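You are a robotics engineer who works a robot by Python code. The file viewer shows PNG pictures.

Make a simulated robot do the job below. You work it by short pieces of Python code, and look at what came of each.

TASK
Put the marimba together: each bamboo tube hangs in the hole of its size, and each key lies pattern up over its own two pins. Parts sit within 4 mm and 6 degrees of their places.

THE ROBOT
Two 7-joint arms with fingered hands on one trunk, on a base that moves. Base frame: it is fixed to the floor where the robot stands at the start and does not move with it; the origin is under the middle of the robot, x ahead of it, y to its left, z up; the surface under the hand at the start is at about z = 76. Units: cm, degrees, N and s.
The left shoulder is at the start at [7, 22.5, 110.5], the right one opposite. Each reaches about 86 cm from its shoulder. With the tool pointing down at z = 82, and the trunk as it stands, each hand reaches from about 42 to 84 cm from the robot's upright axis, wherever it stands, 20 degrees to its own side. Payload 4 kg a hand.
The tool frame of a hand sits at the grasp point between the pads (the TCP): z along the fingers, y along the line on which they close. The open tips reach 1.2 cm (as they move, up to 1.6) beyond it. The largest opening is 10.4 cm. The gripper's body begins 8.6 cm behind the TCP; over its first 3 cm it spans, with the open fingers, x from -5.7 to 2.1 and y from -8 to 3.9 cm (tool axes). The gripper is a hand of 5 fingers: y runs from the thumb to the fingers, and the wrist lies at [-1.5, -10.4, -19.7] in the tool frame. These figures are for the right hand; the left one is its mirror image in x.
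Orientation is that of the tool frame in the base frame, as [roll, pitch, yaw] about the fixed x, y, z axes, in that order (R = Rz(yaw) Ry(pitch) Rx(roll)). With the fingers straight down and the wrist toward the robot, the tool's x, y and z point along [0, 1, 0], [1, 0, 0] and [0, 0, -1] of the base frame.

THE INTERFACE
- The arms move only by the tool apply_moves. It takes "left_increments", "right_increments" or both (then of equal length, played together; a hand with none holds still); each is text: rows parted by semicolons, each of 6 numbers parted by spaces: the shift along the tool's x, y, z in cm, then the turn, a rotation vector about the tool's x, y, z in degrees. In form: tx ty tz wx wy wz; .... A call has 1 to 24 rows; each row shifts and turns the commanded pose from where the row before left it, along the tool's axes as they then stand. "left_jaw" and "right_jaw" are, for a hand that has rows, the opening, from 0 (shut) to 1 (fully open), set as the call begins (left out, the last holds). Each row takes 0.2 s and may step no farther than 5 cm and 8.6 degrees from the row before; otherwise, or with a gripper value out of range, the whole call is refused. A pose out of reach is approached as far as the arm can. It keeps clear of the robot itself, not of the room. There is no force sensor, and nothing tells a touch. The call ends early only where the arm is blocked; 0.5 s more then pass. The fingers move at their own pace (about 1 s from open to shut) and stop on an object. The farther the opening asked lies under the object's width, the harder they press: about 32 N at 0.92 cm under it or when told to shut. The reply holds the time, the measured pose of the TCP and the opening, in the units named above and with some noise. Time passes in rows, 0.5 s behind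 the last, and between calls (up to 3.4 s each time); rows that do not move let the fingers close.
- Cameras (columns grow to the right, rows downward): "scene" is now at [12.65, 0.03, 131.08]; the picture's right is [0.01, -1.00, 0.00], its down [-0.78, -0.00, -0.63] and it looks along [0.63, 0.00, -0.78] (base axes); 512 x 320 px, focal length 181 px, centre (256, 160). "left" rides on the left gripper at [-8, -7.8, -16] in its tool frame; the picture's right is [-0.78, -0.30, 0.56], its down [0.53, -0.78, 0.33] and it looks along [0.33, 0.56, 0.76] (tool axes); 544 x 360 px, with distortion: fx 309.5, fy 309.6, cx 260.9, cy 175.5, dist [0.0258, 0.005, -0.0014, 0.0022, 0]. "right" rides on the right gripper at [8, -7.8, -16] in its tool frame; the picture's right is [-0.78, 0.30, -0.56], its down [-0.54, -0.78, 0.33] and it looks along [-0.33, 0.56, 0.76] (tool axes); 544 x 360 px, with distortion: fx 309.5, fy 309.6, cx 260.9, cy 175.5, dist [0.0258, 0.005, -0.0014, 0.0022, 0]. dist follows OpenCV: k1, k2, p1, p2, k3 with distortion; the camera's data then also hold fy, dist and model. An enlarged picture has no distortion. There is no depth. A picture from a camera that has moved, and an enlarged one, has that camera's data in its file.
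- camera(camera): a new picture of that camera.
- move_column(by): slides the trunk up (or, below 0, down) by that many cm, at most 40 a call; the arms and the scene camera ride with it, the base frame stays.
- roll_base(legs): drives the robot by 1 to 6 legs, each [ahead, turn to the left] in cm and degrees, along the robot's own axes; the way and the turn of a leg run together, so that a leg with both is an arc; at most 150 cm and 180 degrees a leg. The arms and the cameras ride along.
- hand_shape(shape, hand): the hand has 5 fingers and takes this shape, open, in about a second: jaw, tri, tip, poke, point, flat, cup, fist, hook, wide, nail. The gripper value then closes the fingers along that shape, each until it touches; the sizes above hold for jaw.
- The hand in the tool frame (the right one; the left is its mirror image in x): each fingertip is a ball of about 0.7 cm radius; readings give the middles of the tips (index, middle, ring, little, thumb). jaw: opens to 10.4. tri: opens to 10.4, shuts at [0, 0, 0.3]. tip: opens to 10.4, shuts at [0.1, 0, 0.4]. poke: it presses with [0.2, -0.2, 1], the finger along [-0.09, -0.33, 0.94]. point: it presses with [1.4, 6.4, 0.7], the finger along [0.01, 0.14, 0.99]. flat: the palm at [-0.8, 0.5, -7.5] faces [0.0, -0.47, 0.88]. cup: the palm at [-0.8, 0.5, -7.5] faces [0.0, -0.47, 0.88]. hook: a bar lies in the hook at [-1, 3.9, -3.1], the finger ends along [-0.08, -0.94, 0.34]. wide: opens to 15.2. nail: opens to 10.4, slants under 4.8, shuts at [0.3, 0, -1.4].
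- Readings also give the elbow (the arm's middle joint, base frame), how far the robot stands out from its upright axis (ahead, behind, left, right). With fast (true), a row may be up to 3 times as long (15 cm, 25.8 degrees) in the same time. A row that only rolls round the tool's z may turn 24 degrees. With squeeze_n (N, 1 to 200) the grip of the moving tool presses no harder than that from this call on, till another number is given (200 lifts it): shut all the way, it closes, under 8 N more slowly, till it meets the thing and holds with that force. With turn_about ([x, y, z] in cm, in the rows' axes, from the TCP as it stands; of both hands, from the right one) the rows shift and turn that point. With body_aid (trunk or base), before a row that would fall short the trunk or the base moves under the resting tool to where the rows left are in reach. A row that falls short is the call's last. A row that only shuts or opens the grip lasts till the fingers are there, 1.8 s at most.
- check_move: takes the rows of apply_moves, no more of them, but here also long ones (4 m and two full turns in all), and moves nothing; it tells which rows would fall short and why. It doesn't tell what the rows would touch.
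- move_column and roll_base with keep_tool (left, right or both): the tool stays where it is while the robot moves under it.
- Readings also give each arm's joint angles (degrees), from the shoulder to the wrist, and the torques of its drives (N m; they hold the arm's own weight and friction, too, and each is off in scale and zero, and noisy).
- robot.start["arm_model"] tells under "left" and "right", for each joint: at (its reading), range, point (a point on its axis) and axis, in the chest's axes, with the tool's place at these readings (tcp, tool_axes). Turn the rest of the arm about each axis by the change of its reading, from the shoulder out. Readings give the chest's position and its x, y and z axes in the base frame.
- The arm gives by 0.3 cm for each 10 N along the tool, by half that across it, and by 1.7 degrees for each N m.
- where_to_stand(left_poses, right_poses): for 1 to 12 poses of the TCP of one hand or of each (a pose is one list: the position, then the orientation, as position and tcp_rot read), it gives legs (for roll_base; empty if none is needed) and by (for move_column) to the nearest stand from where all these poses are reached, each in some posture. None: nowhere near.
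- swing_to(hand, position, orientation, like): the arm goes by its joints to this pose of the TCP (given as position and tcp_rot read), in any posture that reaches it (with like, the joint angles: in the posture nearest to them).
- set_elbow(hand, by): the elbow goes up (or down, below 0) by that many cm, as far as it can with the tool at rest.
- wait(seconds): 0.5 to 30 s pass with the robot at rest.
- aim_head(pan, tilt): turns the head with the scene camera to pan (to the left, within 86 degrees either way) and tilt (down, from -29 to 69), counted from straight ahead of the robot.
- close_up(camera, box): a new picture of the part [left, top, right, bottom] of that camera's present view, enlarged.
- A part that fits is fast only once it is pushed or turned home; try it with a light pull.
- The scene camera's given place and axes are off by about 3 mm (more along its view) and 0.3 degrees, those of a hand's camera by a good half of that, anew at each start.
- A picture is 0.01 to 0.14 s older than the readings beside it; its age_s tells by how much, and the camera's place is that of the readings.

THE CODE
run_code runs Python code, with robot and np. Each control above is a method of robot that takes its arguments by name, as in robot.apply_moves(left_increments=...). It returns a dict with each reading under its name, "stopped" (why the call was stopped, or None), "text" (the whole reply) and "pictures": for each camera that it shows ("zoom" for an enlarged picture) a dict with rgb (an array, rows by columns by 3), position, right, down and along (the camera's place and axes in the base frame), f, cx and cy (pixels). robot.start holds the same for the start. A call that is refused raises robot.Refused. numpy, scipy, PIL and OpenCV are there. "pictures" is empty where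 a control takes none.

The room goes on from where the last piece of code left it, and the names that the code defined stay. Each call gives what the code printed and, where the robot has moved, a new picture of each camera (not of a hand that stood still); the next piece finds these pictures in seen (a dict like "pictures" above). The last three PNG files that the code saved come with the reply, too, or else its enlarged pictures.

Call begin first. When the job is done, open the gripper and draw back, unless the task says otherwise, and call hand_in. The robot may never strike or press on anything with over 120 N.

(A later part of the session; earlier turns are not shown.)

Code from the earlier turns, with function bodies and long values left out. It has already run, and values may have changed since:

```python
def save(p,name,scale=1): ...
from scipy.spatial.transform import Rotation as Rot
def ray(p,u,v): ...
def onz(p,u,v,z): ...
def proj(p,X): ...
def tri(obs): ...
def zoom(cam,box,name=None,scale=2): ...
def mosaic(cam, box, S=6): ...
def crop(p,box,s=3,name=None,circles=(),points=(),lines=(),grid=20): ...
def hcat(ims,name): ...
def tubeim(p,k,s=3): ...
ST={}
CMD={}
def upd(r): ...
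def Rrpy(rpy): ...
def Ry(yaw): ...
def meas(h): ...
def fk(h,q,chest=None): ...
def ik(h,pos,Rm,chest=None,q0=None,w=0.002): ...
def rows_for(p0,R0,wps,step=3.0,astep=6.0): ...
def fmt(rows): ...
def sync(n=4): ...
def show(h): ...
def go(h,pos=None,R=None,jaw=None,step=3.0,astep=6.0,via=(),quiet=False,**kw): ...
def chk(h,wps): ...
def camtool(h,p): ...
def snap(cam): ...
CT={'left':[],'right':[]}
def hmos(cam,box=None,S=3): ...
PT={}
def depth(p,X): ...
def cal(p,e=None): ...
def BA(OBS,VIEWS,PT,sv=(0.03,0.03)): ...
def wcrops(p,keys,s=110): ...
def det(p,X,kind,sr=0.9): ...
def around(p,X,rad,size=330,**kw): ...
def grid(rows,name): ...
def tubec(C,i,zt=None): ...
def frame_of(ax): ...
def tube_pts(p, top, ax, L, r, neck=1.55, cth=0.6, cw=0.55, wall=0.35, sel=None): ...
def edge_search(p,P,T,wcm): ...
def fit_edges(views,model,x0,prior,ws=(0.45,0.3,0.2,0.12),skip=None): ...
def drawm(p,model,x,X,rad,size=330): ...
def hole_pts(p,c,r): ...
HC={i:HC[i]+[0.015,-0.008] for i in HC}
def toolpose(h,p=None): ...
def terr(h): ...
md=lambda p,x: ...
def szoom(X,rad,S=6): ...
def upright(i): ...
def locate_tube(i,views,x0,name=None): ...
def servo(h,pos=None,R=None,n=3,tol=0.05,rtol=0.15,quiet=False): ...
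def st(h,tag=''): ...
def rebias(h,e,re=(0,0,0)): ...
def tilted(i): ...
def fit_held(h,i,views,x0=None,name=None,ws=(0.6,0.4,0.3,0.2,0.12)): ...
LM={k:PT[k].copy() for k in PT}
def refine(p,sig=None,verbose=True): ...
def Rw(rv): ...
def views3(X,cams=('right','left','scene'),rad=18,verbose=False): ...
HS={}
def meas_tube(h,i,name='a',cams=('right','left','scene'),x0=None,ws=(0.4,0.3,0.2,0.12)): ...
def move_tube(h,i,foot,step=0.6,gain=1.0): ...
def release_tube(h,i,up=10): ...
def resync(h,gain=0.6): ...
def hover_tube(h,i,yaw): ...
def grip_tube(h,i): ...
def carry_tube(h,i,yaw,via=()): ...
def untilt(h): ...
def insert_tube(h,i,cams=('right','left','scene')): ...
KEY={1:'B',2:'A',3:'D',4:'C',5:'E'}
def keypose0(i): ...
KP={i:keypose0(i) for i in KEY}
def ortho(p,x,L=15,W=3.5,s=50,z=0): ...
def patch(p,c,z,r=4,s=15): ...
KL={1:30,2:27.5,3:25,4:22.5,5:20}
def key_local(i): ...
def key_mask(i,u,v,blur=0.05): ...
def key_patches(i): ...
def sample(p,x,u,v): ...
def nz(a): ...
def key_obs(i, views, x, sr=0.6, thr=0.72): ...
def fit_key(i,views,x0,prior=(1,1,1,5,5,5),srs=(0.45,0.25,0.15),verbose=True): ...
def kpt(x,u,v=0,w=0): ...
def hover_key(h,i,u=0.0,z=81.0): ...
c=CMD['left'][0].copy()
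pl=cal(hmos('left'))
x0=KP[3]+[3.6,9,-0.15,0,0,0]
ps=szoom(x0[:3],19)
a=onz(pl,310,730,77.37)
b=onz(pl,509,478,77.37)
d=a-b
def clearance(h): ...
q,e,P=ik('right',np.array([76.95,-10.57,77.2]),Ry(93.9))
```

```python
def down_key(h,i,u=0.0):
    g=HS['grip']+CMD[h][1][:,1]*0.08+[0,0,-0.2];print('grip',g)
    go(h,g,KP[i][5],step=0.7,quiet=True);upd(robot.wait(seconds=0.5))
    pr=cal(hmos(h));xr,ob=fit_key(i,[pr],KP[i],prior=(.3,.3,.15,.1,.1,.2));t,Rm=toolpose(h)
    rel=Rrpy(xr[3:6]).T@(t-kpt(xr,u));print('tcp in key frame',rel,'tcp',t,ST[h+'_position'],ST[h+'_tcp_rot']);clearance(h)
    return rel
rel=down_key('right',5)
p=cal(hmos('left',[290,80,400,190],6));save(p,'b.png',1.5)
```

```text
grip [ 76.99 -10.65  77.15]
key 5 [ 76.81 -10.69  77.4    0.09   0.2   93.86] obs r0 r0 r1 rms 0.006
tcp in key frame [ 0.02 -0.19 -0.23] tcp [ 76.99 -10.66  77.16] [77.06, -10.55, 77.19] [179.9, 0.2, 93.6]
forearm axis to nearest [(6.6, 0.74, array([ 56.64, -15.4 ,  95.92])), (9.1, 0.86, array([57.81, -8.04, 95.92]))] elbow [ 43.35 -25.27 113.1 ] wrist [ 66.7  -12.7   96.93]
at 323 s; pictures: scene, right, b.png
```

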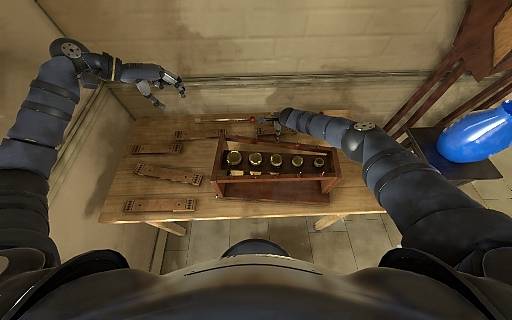

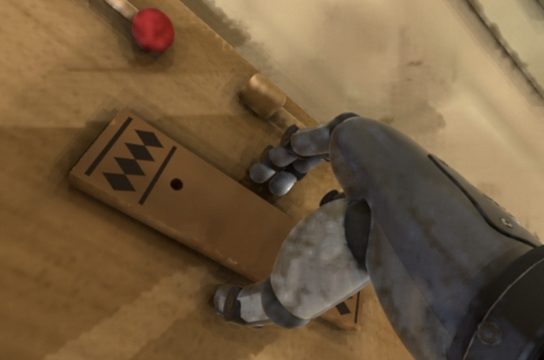

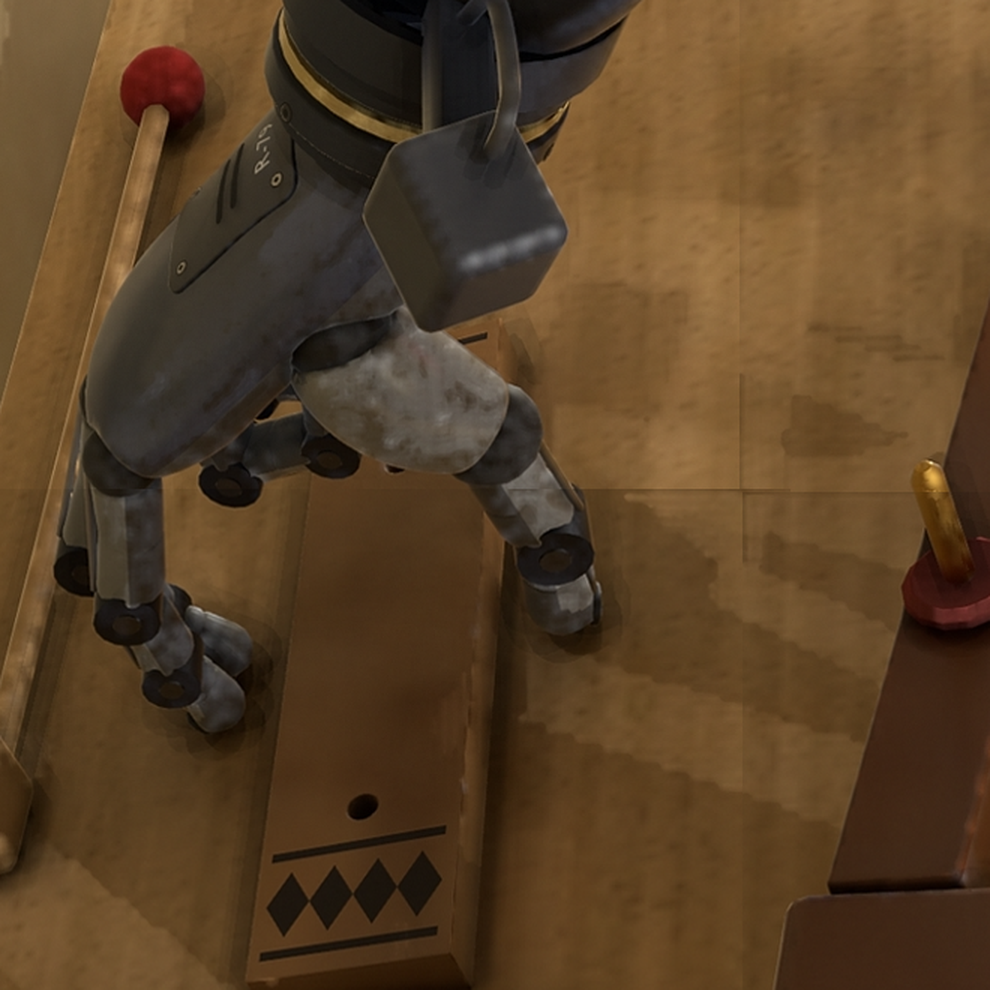

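```python
def grip_key(h,i,n=15):
    go(h,jaw=0.52,squeeze_n=n,quiet=True)
    go(h,jaw=0.0,squeeze_n=n,quiet=True);print(ST[h+'_fingertips'])
    go(h,CMD[h][0]+[0,0,3],step=0.6);print(ST[h+'_fingertips'])
    for k in('k%s1'%KEY[i],'k%s2'%KEY[i]): LM.pop(k,None)
grip_key('right',5)
vs=views3(KP[5][:3]+[0,0,3])
x,ob=fit_key(5,vs,KP[5]+[0,0,3,0,0,0],srs=(0.7,0.4,0.2))
def key_outline(i,x):
    H=KL[i]/2;c=[kpt(x,a,b) for a,b in[(H,2.3),(H,-2.3),(-H,-2.3),(-H,2.3)]]
    return [(c[k],c[(k+1)%4]) for k in range(4)]
grid([[around(v,x[:3],13,560,lines=key_outline(5,x)) for v in vs]],'a')
```

```text
[[0.84, 2.78, 0.33], [-0.91, 2.84, 0.45], [-2.58, -0.74, -6.0], [-3.6, -0.76, -6.64], [0.0, -2.81, 0.28]]
right at [ 77.16 -10.57  80.26] err [0.17 0.08 0.11] rerr [-0.1  -0.01 -0.27] gap 3.99 elbow [44.17, -27.5, 115.35] q [68.3, 12.0, -106.3, 45.9, 51.3, -34.2, 60.1] chz 127.89
[[0.84, 2.78, 0.33], [-0.74, 2.66, 0.38], [-2.45, -0.37, -6.63], [-3.64, -0.48, -7.01], [0.0, -2.81, 0.28]]
key 5 [ 77.06 -10.49  80.44   0.6    0.57  92.66] obs r0 r1 l0 l0 l1 s0 s0 s1 s2 s2 s3 rms 0.030
at 328 s; pictures: scene, right, a.png
```

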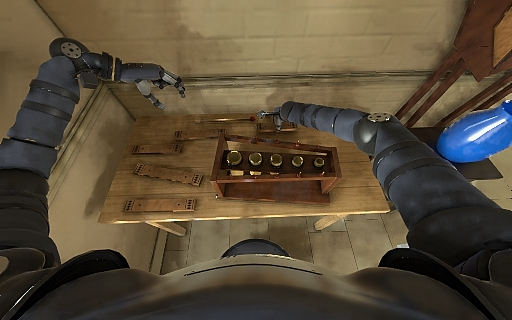

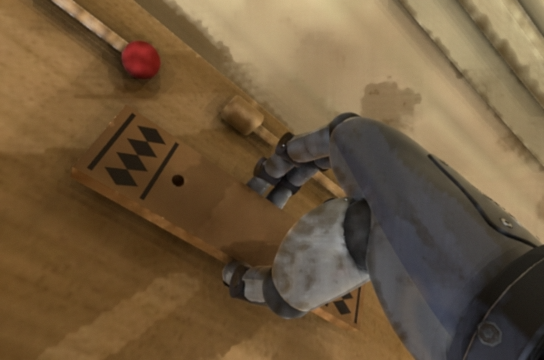

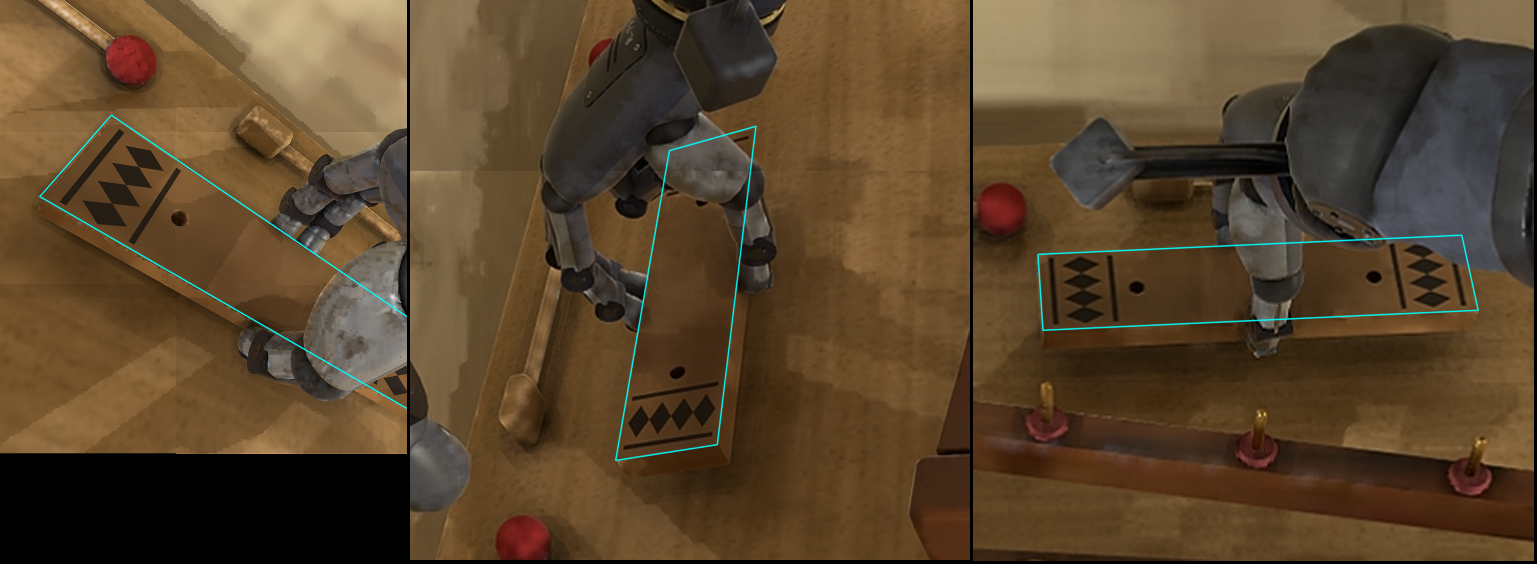

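```python
PA={i:np.degrees(np.arctan2(*(PT['wb%d'%i]-PT['wf%d'%i])[1::-1])) for i in KEY};print(PA)
HS['kx']=x;HS['kcmd']=(CMD['right'][0].copy(),CMD['right'][1].copy())
def key_pred(h):
    p0,R0=HS['kcmd'];p1,R1=CMD[h];x=HS['kx'];D=R1@R0.T
    return np.r_[p1+D@(x[:3]-p0),Rot.from_matrix(D@Rrpy(x[3:6])).as_euler('xyz',degrees=True)]
def key_cmd(h,pos,yaw,level=1.0):
    # tool pose that brings the key's top centre to pos with this yaw, level
    x=key_pred(h);p1,R1=CMD[h];D=Rrpy([x[3]*(1-level),x[4]*(1-level),yaw])@Rrpy(x[3:6]).T
    return np.array(pos,float)-D@(x[:3]-p1),D@R1
c=CMD['right'][0].copy()
go('right',[c[0],c[1],103],step=2.5)
pp,RR=key_cmd('right',np.r_[HC[5],103],180+PA[5])
chk('right',[([64,-20,104],135),(pp,RR),(pp-[0,0,8],RR)])
```

```text
{1: np.float64(-3.8047163698313593), 2: np.float64(-3.806819753577862), 3: np.float64(-3.790380369710364), 4: np.float64(-3.7821818598078325), 5: np.float64(-3.8167640754762924)}
right at [ 76.85 -10.63 103.04] err [-0.14  0.02  0.04] rerr [-0.2  -0.01 -0.27] gap 3.99 elbow [44.92, -33.98, 128.24] q [91.5, 24.2, -101.9, 73.3, 63.5, -55.8, 57.2] chz 127.9
every row is in reach
right fingertips at the last pose, as now bent (base frame): [[49.4, -19.7, 94.4], [51.1, -19.7, 94.4], [52.7, -23.0, 101.3], [53.9, -23.2, 101.7], [50.0, -25.2, 94.4]]
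at 330 s; pictures: scene, right
```

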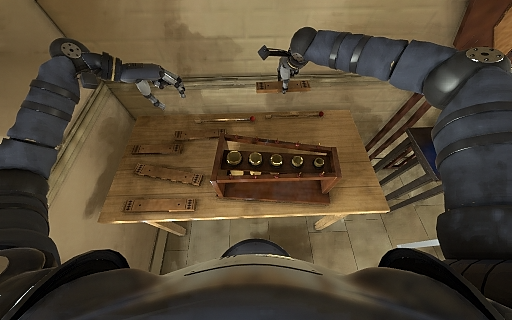

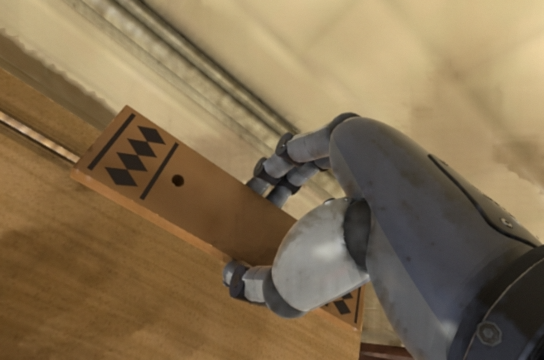

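```python
go('right',pp,RR,via=[([64,-20,104],135)],step=2,astep=5)
go('right',pp-[0,0,4],step=1.2)
go('left',[60,3,108])
KT=1.4
def meas_key(h,i,name='a',srs=(0.45,0.25,0.15),cams=('right','left','scene'),x0=None):
    vs=views3(np.r_[HC[i],96],cams,rad=22)
    x0=key_pred(h) if x0 is None else x0
    x,ob=fit_key(i,vs,x0,srs=srs)
    HS['kx']=x;HS['kcmd']=(CMD[h][0].copy(),CMD[h][1].copy());HS['vs']=vs
    out=[]
    for s in(1,-1):
        hb=kpt(x,s*KL[i]*.276,0,-KT);k=min(('wf','wb'),key=lambda k:np.linalg.norm(PT[k+str(i)][:2]-hb[:2]))
        e=hb[:2]-PT[k+str(i)][:2];out.append(e);print('   ',k,'hole off',e,'underside over pin top %.2f'%(hb[2]-95.93),'over washer %.2f'%(hb[2]-93.9))
    HS['ke']=max(np.linalg.norm(e) for e in out)
    if name: grid([[around(v,x[:3],KL[i]/2+2,560,lines=key_outline(i,x),circles=[(kpt(x,s*KL[i]*.276),0.36) for s in(1,-1)]) for v in vs]],name)
    return x
x=meas_key('right',5,srs=(0.7,0.4,0.2))
```

```text
right at [ 50.09 -22.37 102.53] err [-0.02  0.12 -0.18] rerr [0.09 0.04 0.  ] gap 3.99 elbow [27.26, -52.64, 126.52] q [81.2, 69.0, -91.0, 111.5, 114.4, -58.1, -55.0] chz 128.58
right at [ 50.3  -22.34  98.8 ] err [0.19 0.15 0.09] rerr [-0.    0.14 -0.1 ] gap 3.99 elbow [28.02, -52.17, 124.49] q [76.9, 67.9, -91.2, 109.8, 112.7, -55.2, -57.1] chz 127.82
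left at [ 59.95   3.07 107.89] err [-0.05  0.07 -0.11] rerr [ 0.03 -0.03 -0.23] gap 5.67 elbow [36.57, 39.05, 110.36] q [49.9, 32.2, -42.3, 103.6, 77.0, -66.2, -9.0] chz 127.82
key 5 [ 50.16 -22.52  99.    -0.64  -0.13 177.25] obs r0 r0 r1 l1 l2 l2 l3 s0 s0 s1 rms 0.013
    wf hole off [ 0.21 -0.21] underside over pin top 1.68 over washer 3.71
    wb hole off [ 0.22 -0.01] underside over pin top 1.66 over washer 3.69
at 339 s; pictures: scene, right, left, a.png
```

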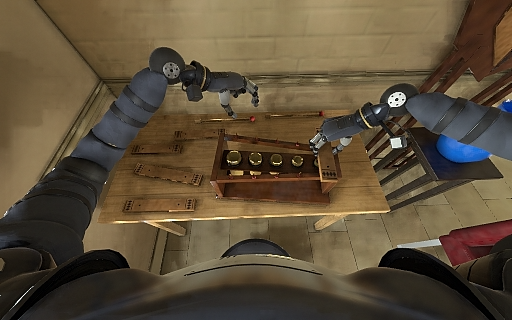

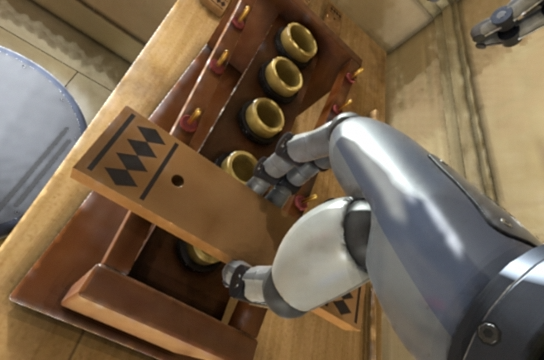

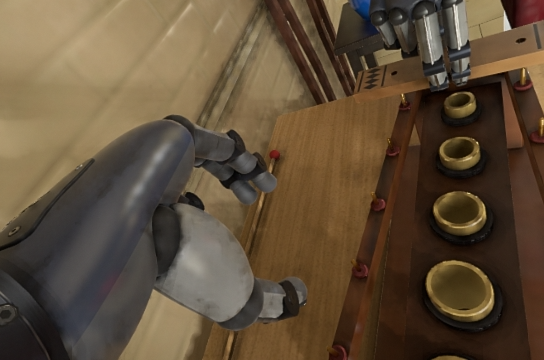

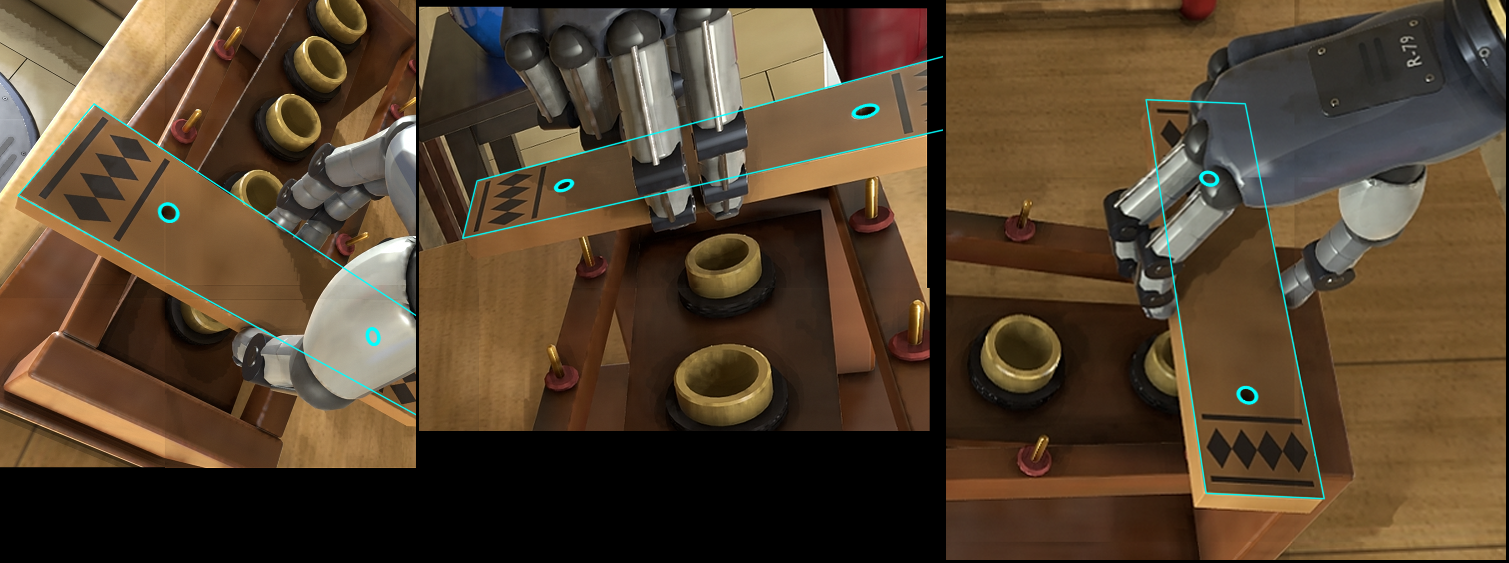

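```python
def move_key(h,i,z,step=0.4,level=1.0):
    x=key_pred(h);yaw=PA[i]+(180 if abs(x[5])>90 else 0)
    pp,RR=key_cmd(h,np.r_[HC[i]-[0.015,-0.008],z],yaw,level)
    print('move',pp-CMD[h][0],np.degrees(Rot.from_matrix(RR@CMD[h][1].T).as_rotvec()))
    go(h,pp,RR,step=step,quiet=True)
def align_key(h,i):
    for k,z in enumerate([98.1,97.9,97.8,97.75,97.7,97.7]):
        move_key(h,i,z);x=meas_key(h,i)
        if HS['ke']<0.07 and k>0: return True
    return False
print(align_key('right',5))
```

```text
move [-0.22  0.12 -0.9 ] [-0.64 -0.1  -1.07]
key 5 [ 49.91 -22.37  98.04   0.07   0.37 176.03] obs r0 r0 r1 l1 l2 l2 l3 s0 s0 s1 rms 0.011
    wf hole off [-0.03  0.04] underside over pin top 0.68 over washer 2.71
    wb hole off [-0.04  0.01] underside over pin top 0.75 over washer 2.78
move [ 0.04 -0.02 -0.14] [0.1  0.36 0.15]
key 5 [ 49.92 -22.36  97.89   0.02  -0.13 176.11] obs r0 r0 r1 l1 l2 l2 l3 s0 s0 s1 rms 0.011
    wf hole off [-0.02  0.04] underside over pin top 0.58 over washer 2.61
    wb hole off [-0.03  0.03] underside over pin top 0.55 over washer 2.58
True
at 341 s; pictures: scene, right, a.png
```

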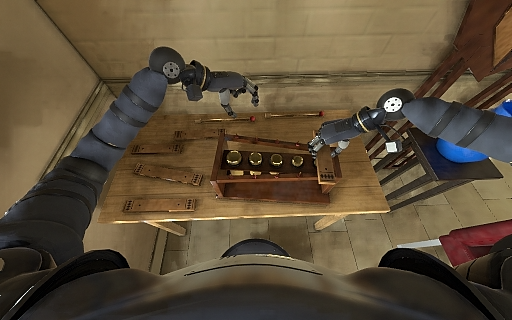

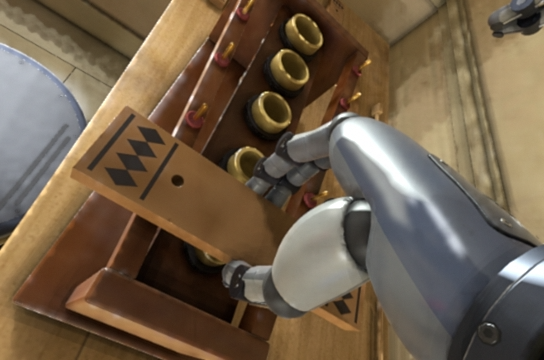

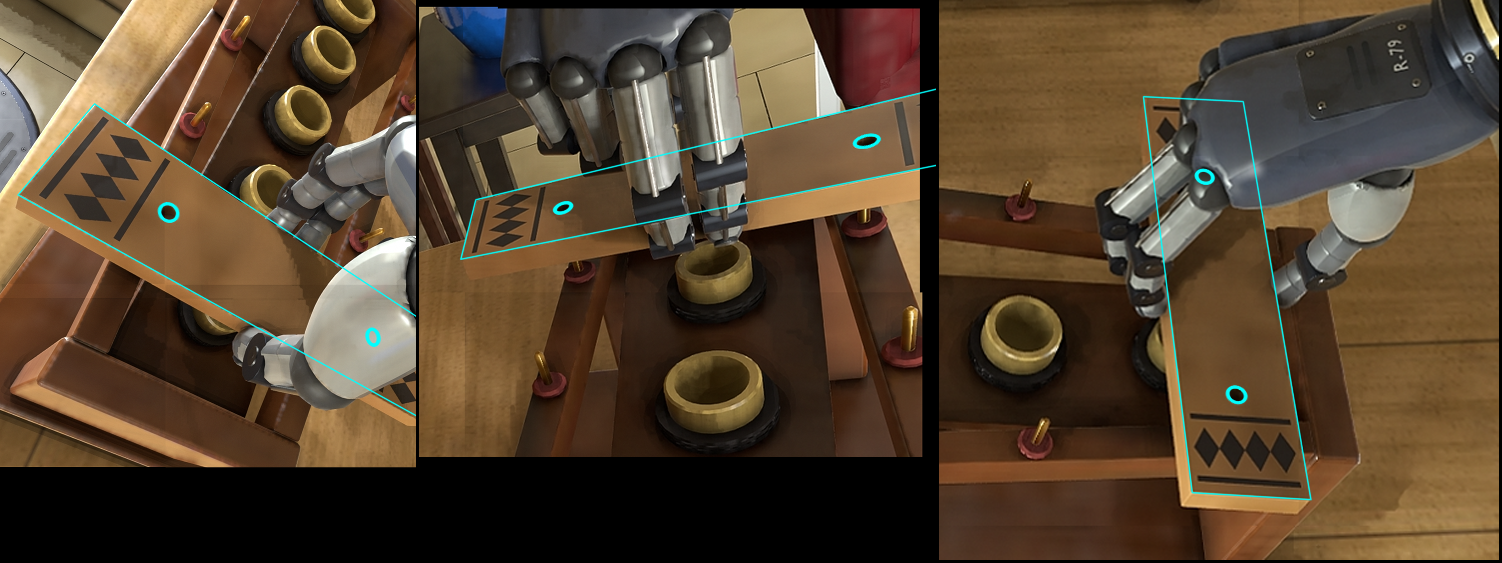

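```python
def lower_key(h,i):
    for z in [97.45,96.7,95.75]:
        x=key_pred(h)
        # only shift; leave the turn alone
        go(h,CMD[h][0]+np.r_[(HC[i]-[0.015,-0.008]-x[:2])*0.8,z-x[2]],step=0.25,quiet=True)
        x=meas_key(h,i)
        if abs(x[2]-z)>0.22 or abs(x[4])>1.2 or HS['ke']>0.22: print('check!');return False
        if z>97 and HS['ke']>0.12: print('off before entry');return False
    return True
print(lower_key('right',5))
```

```text
key 5 [ 49.96 -22.43  97.57   0.13   0.01 176.12] obs r0 r0 r1 l1 l2 l2 l3 s0 s0 s1 rms 0.010
    wf hole off [ 0.02 -0.04] underside over pin top 0.24 over washer 2.27
    wb hole off [ 0.   -0.05] underside over pin top 0.24 over washer 2.27
key 5 [ 49.96 -22.39  96.7    0.01  -0.06 176.13] obs r0 r0 r1 l1 l2 l2 l3 s0 s0 s1 rms 0.009
    wf hole off [0.01 0.01] underside over pin top -0.62 over washer 1.41
    wb hole off [0. 0.] underside over pin top -0.63 over washer 1.40
key 5 [ 49.94 -22.42  95.74   0.01  -0.04 176.21] obs r0 r0 l2 l2 s0 s0 rms 0.008
    wf hole off [-0.01 -0.02] underside over pin top -1.58 over washer 0.45
    wb hole off [-0.02 -0.02] underside over pin top -1.59 over washer 0.44
True
at 346 s; pictures: scene, right, a.png
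```

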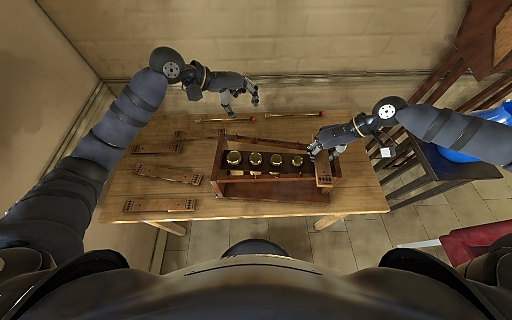

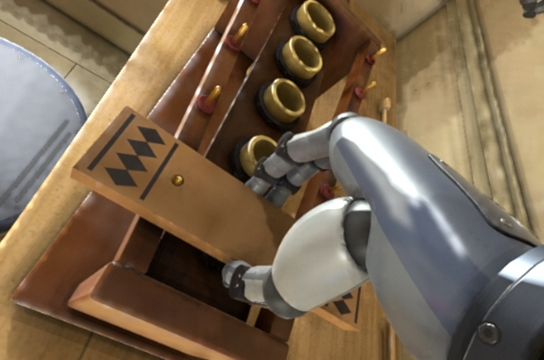

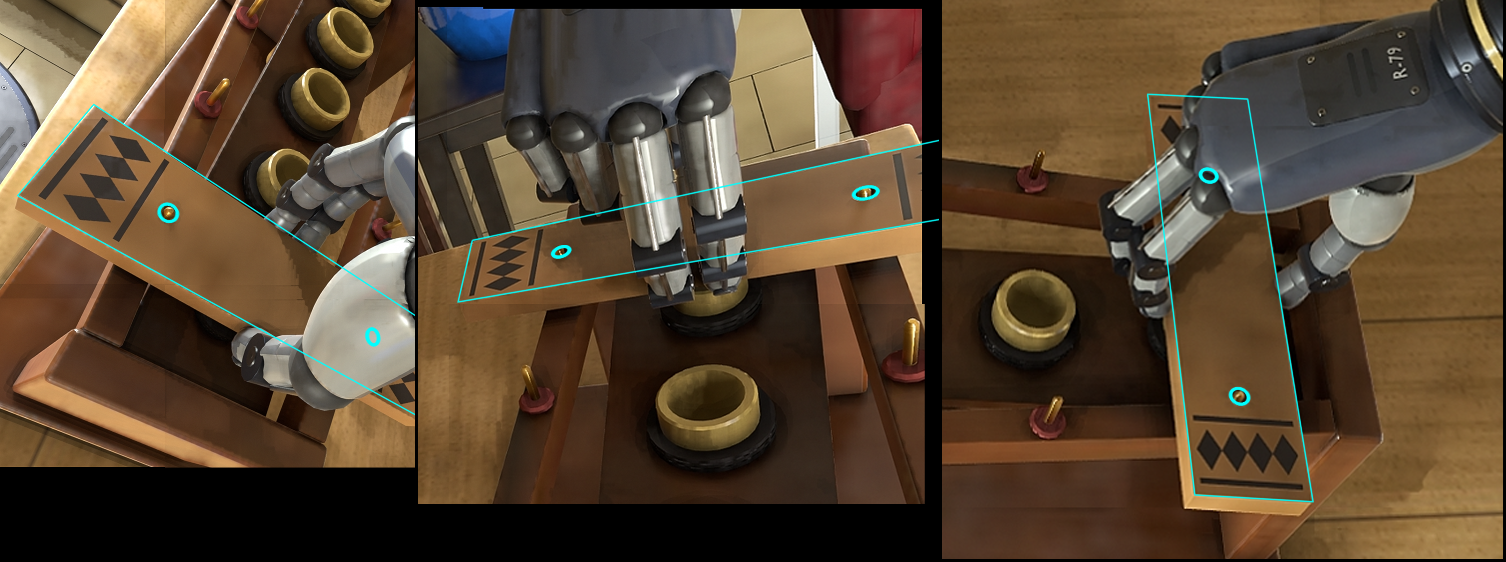

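```python
def release_key(h,i,zs=95.3):
    x=key_pred(h)
    go(h,CMD[h][0]+[0,0,zs-x[2]],step=0.2,quiet=True);x=meas_key(h,i,None)
    go(h,jaw=0.53,quiet=True);go(h,quiet=True);go(h,quiet=True);print(ST[h+'_finger_gap'],ST[h+'_fingertips'])
    go(h,CMD[h][0]+[0,0,2.5],step=0.6,quiet=True);go(h,CMD[h][0]+[0,0,7],step=2,quiet=True)
    print('released:');x=meas_key(h,i,'a',x0=x)
    return x
SEAT={5:release_key('right',5)}
```

```text
key 5 [ 49.96 -22.37  95.45  -0.11   0.52 176.19] obs r0 r0 l2 l2 s0 s0 rms 0.006
    wf hole off [0.03 0.02] underside over pin top -1.93 over washer 0.10
    wb hole off [0.02 0.02] underside over pin top -1.83 over washer 0.20
5.53 [[0.88, 3.43, 0.38], [-0.86, 3.46, 0.44], [-2.54, -0.64, -5.65], [-3.58, -0.85, -6.25], [0.05, -3.63, 0.34]]
released:
key 5 [ 49.96 -22.39  95.45  -0.18   0.51 176.19] obs r0 r0 l2 l2 s0 s0 rms 0.006
    wf hole off [0.04 0.01] underside over pin top -1.93 over washer 0.10
    wb hole off [0.03 0.01] underside over pin top -1.83 over washer 0.20
at 353 s; pictures: scene, right, a.png
```

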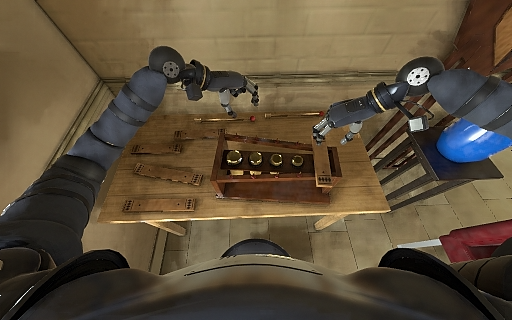

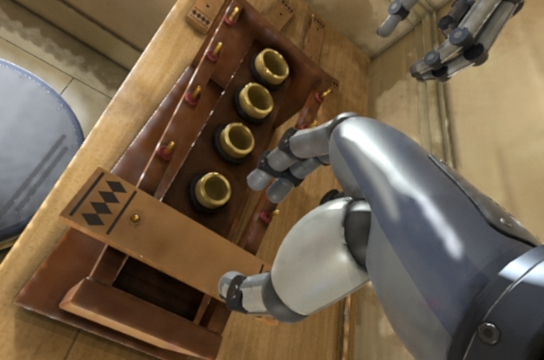

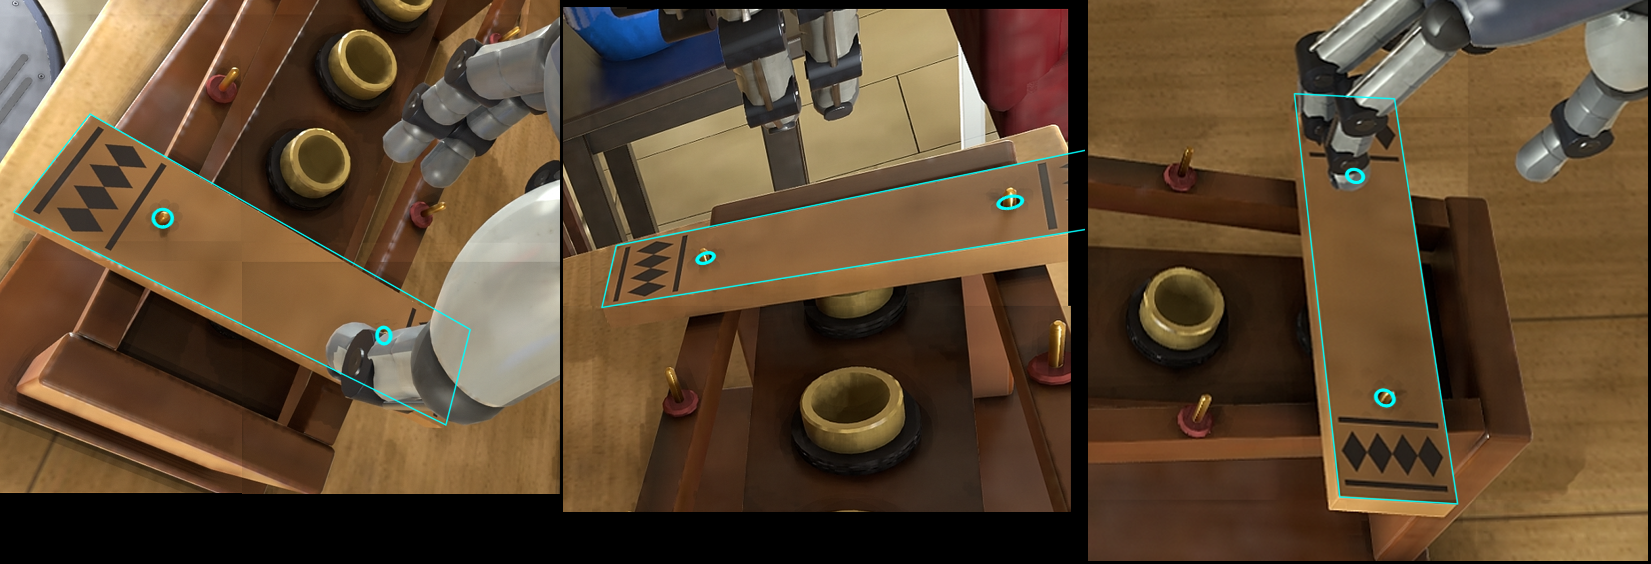

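```python
go('right',jaw=0.0,squeeze_n=8);go('right',quiet=True);print(ST['right_fingertips'])
tipz=max(t[2] for t in np.array(ST['right_fingertips'])[[0,1,4]])+0.7
c=kpt(SEAT[5],-1.5)
go('right',[c[0],c[1],95.45+tipz+0.6],step=1.0);st('right')
for dz in (0.2,0.0,-0.2,-0.35):
    go('right',[c[0],c[1],95.45+tipz+dz],step=0.15,quiet=True);print(dz,ST['right_position'],ST['right_joint torques'],ST['right_fingertips'])
    x=meas_key('right',5,'a',x0=SEAT[5])
go('right',CMD['right'][0]+[0,0,7],step=1.0)
x=meas_key('right',5,'b',x0=SEAT[5])
```

```text
right at [ 50.22 -22.27 104.59] err [0.28 0.12 0.13] rerr [-0.05 -0.09 -0.18] gap 0.0 elbow [27.41, -52.92, 126.56] q [84.7, 69.3, -89.9, 112.6, 115.0, -60.9, -51.1] chz 127.72
[[0.81, 0.29, 0.49], [-0.85, 0.15, 0.4], [-2.47, -0.64, -6.18], [-3.62, -0.72, -6.84], [0.02, -0.52, 0.19]]
right at [ 51.53 -22.34  97.38] err [0.07 0.15 0.14] rerr [ 0.06  0.   -0.18] gap 0.0 elbow [28.78, -51.74, 123.72] q [76.2, 65.7, -91.9, 106.8, 112.0, -54.3, -57.4] chz 127.73
 [-0.01 -0.01  0.05] [-0.01  0.05 -0.25] [76.2, 65.7, -91.9, 106.8, 112.0, -54.3, -57.4] [6.95, -0.01, 127.73]
0.2 [51.38, -22.4, 96.84] [8.55, 1.87, 10.71, 0.61, 0.61, 0.55, -0.15] [[0.81, 0.29, 0.49], [-0.85, 0.15, 0.4], [-2.5, -0.6, -6.57], [-3.74, -0.46, -7.05], [0.02, -0.52, 0.19]]
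key 5 [ 49.96 -22.38  95.45  -0.14   0.57 176.29] obs r0 r0 l2 l2 s0 s0 rms 0.011
    wf hole off [0.03 0.01] underside over pin top -1.93 over washer 0.10
    wb hole off [0.02 0.03] underside over pin top -1.82 over washer 0.21
0.0 [51.51, -22.32, 96.77] [8.52, 1.33, 10.42, -0.01, 0.62, 0.47, -0.23] [[0.81, 0.29, 0.49], [-0.85, 0.15, 0.4], [-2.5, -0.6, -6.57], [-3.74, -0.46, -7.05], [0.02, -0.52, 0.19]]
key 5 [ 49.97 -22.45  95.4    0.16   0.11 175.71] obs r0 r0 r2 l2 l2 s0 s0 rms 0.018
    wf hole off [ 0.03 -0.02] underside over pin top -1.94 over washer 0.09
    wb hole off [ 0.02 -0.11] underside over pin top -1.92 over washer 0.11
-0.2 [51.56, -22.38, 96.53] [8.17, 1.09, 9.98, -0.64, 0.57, 0.37, -0.16] [[0.81, 0.29, 0.49], [-0.85, 0.15, 0.4], [-2.5, -0.6, -6.57], [-3.74, -0.46, -7.05], [0.02, -0.52, 0.19]]
key 5 [ 49.97 -22.4   95.44  -0.1    0.5  176.17] obs r0 r0 l2 l2 s0 s0 rms 0.008
    wf hole off [ 0.04 -0.  ] underside over pin top -1.94 over washer 0.09
    wb hole off [ 0.03 -0.  ] underside over pin top -1.85 over washer 0.18
-0.35 [51.55, -22.39, 96.51] [7.04, 1.88, 7.54, 0.02, 0.5, 0.09, -0.17] [[0.81, 0.29, 0.49], [-0.85, 0.15, 0.4], [-2.5, -0.6, -6.57], [-3.74, -0.46, -7.05], [0.02, -0.52, 0.19]]
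key 5 [ 49.97 -22.44  95.41   0.05   0.1  175.72] obs r0 r0 r2 l2 l2 s0 s0 rms 0.017
    wf hole off [ 0.03 -0.  ] underside over pin top -1.93 over washer 0.10
    wb hole off [ 0.01 -0.09] underside over pin top -1.91 over washer 0.12
right at [ 51.47 -22.38 103.42] err [0.01 0.11 0.13] rerr [ 0.14 -0.2  -0.18] gap 0.0 elbow [28.21, -52.21, 125.91] q [83.2, 67.5, -89.6, 109.5, 114.9, -60.6, -52.9] chz 127.53
key 5 [ 49.97 -22.45  95.39   0.03   0.2  175.73] obs r0 r0 r2 r2 l2 l2 s0 s0 s2 rms 0.015
    wf hole off [ 0.04 -0.02] underside over pin top -1.96 over washer 0.07
    wb hole off [ 0.02 -0.1 ] underside over pin top -1.92 over washer 0.11
at 365 s; pictures: scene, right, a.png, b.png
```

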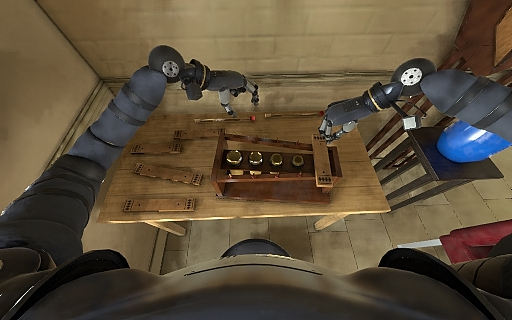

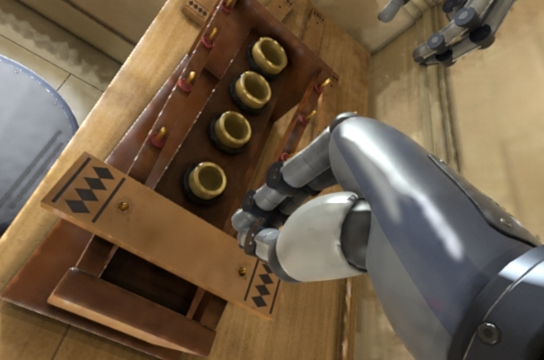

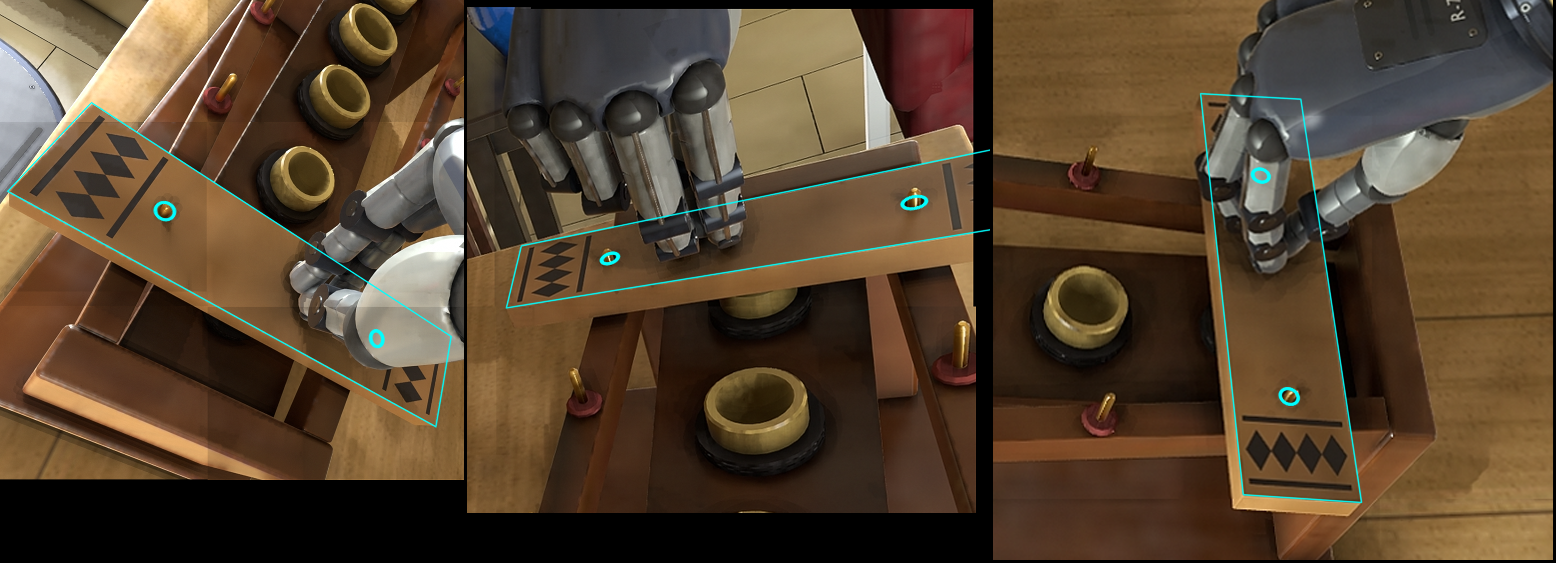

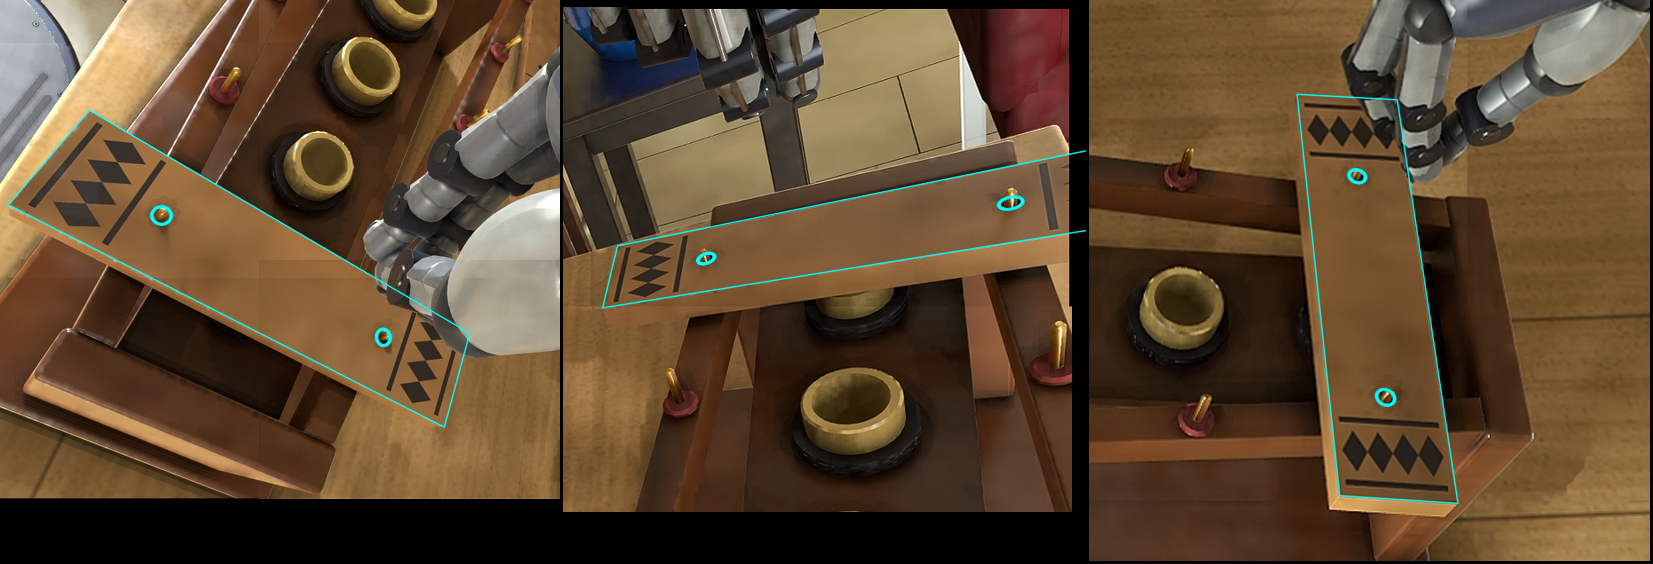

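```python
SEAT[5]=x
def camof(h,pos,Rm):
    Rct=Rot.from_rotvec([b for a,b in CT[h]],degrees=True).mean().as_matrix();Rc=Rm@Rct
    return dict(position=pos+Rm@np.array([8 if h=='right' else -8,-7.8,-16]),right=Rc[:,0],down=Rc[:,1],along=Rc[:,2],f=309.5,cx=260.9,cy=175.5)
def find_watch(i):
    x=np.r_[HC[i],97,0,0,PA[i]];H=KL[i]/2
    pts=[kpt(x,s*a,b,w) for s in(1,-1) for a in(H,H-4) for b in(2.5,-2.5) for w in(-1.6,1.5)]
    res=[]
    for yaw in range(130,200,10):
      for tx in(0,10,20,30):
        for ty in(-20,-10,0,10):
          Rm=Rw([tx,0,0])@Rw([0,ty,0])@Ry(yaw)
          for px in(54,58,62,66):
            for dy in(-20,-24,-28):
              for z in(108,112):
                pos=np.array([px,HC[i][1]+dy,z]);c=camof('right',pos,Rm);uv=proj(c,pts)
                free=np.maximum(np.minimum(215-uv[:,0],345-uv[:,1]),np.minimum(105-uv[:,1],345-uv[:,0]))
                m=min(free.min(),uv[:,0].min()-8,uv[:,1].min()-8)
                if m>4: res.append((np.linalg.norm(c['position']-x[:3])-0.1*min(m,25)+0.05*(abs(ty)+tx),m,pos,yaw,tx,ty,Rm,c['position']))
    res.sort(key=lambda r:r[0])
    for r in res[:30]:
        q,e,P=ik('right',r[2],r[6])
        if e<0.05 and abs(q[5])<105 and q[4]<150: print('watch',r[1:6],r[7],q);return r[2],r[6]
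WP={i:find_watch(i) for i in(1,2,3,4)}
```

```text
watch (np.float64(4.667793963461662), array([ 54.  , -20.77, 112.  ]), 180, 30, -20) [ 41.01 -33.68 118.75] [ 73.07  79.58 -78.95 112.91 148.61 -42.1  -90.87]
watch (np.float64(8.612844004641317), array([ 62.  , -24.19, 112.  ]), 190, 30, -10) [ 52.8  -39.36 120.13] [ 73.51  59.96 -70.93  78.71 145.37 -73.55 -94.02]
watch (np.float64(15.13502394858537), array([ 62.  , -31.59, 112.  ]), 190, 30, -10) [ 52.8  -46.76 120.13] [  74.44   61.97  -71.09   67.83  147.43  -84.6  -100.35]
watch (np.float64(5.234409415368447), array([ 54., -35., 112.]), 180, 20, -20) [ 41.01 -46.53 120.89] [ 83.21  86.79 -84.96  97.92 146.54 -63.83 -97.55]
at 365 s; pictures: none, as the robot has not moved
```

```python
go('left',[56,34,106],70,via=[([60,20,110],45)])
Rwatch=Rw([30,0,0])@Rw([0,-10,0])@Ry(188)
go('right',[56,-22,110],jaw=0.3,quiet=True)
go('right',[62,-20,112],Rwatch)
go('left',[53.1,37.7,95],79)
hover_key('left',1);clearance('left')
```

```text
left at [ 56.03  33.99 106.06] err [ 0.03 -0.01  0.06] rerr [-0.38 -0.18  0.1 ] gap 5.67 elbow [19.95, 54.76, 121.65] q [34.2, 77.4, -31.4, 117.4, 73.0, -61.7, 15.6] chz 127.53
right at [ 62.07 -19.92 112.19] err [0.07 0.08 0.19] rerr [0.02 0.02 0.08] gap 3.19 elbow [32.05, -49.37, 123.14] q [73.0, 57.9, -71.4, 83.7, 143.6, -66.2, -89.3] chz 128.0
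left at [53.23 37.62 95.1 ] err [ 0.13 -0.08  0.1 ] rerr [-0.02 -0.1  -0.2 ] gap 5.67 elbow [16.89, 54.99, 123.86] q [18.9, 83.8, -39.8, 116.8, 55.7, -40.8, 31.7] chz 127.85
left at [53.12 37.62 84.96] err [ 0.03 -0.11 -0.04] rerr [-0.02 -0.1  -0.33] gap 6.88 elbow [17.62, 53.7, 117.49] q [13.0, 73.0, -43.9, 106.0, 43.4, -33.3, 32.3] chz 127.85
  resync left [ 0.1  -0.07 -0.03] [ 0.03 -0.07 -0.15]
key 1 [53.08 37.76 77.34  0.16 -0.14 79.09] obs l3 s2 s2 s3 rms 0.005
moved by [-0.01  0.03 -0.05 -0.01 -0.04  0.06]
key 1 [53.09 37.77 77.34  0.16 -0.14 79.09] obs l3 rms 0.000
tcp read [-0.04 -0.01  0.09] hand-only [0.01 0.01 0.   0.   0.   0.  ]
forearm axis to nearest [(27.8, 1.0, array([42.6, 14.4, 93.5])), (33.8, 1.0, array([43.62,  7.78, 95.93]))] elbow [ 18.06  52.71 114.99] wrist [ 43.17  41.2  100.79]
at 377 s; pictures: scene, right, left, a.png
```

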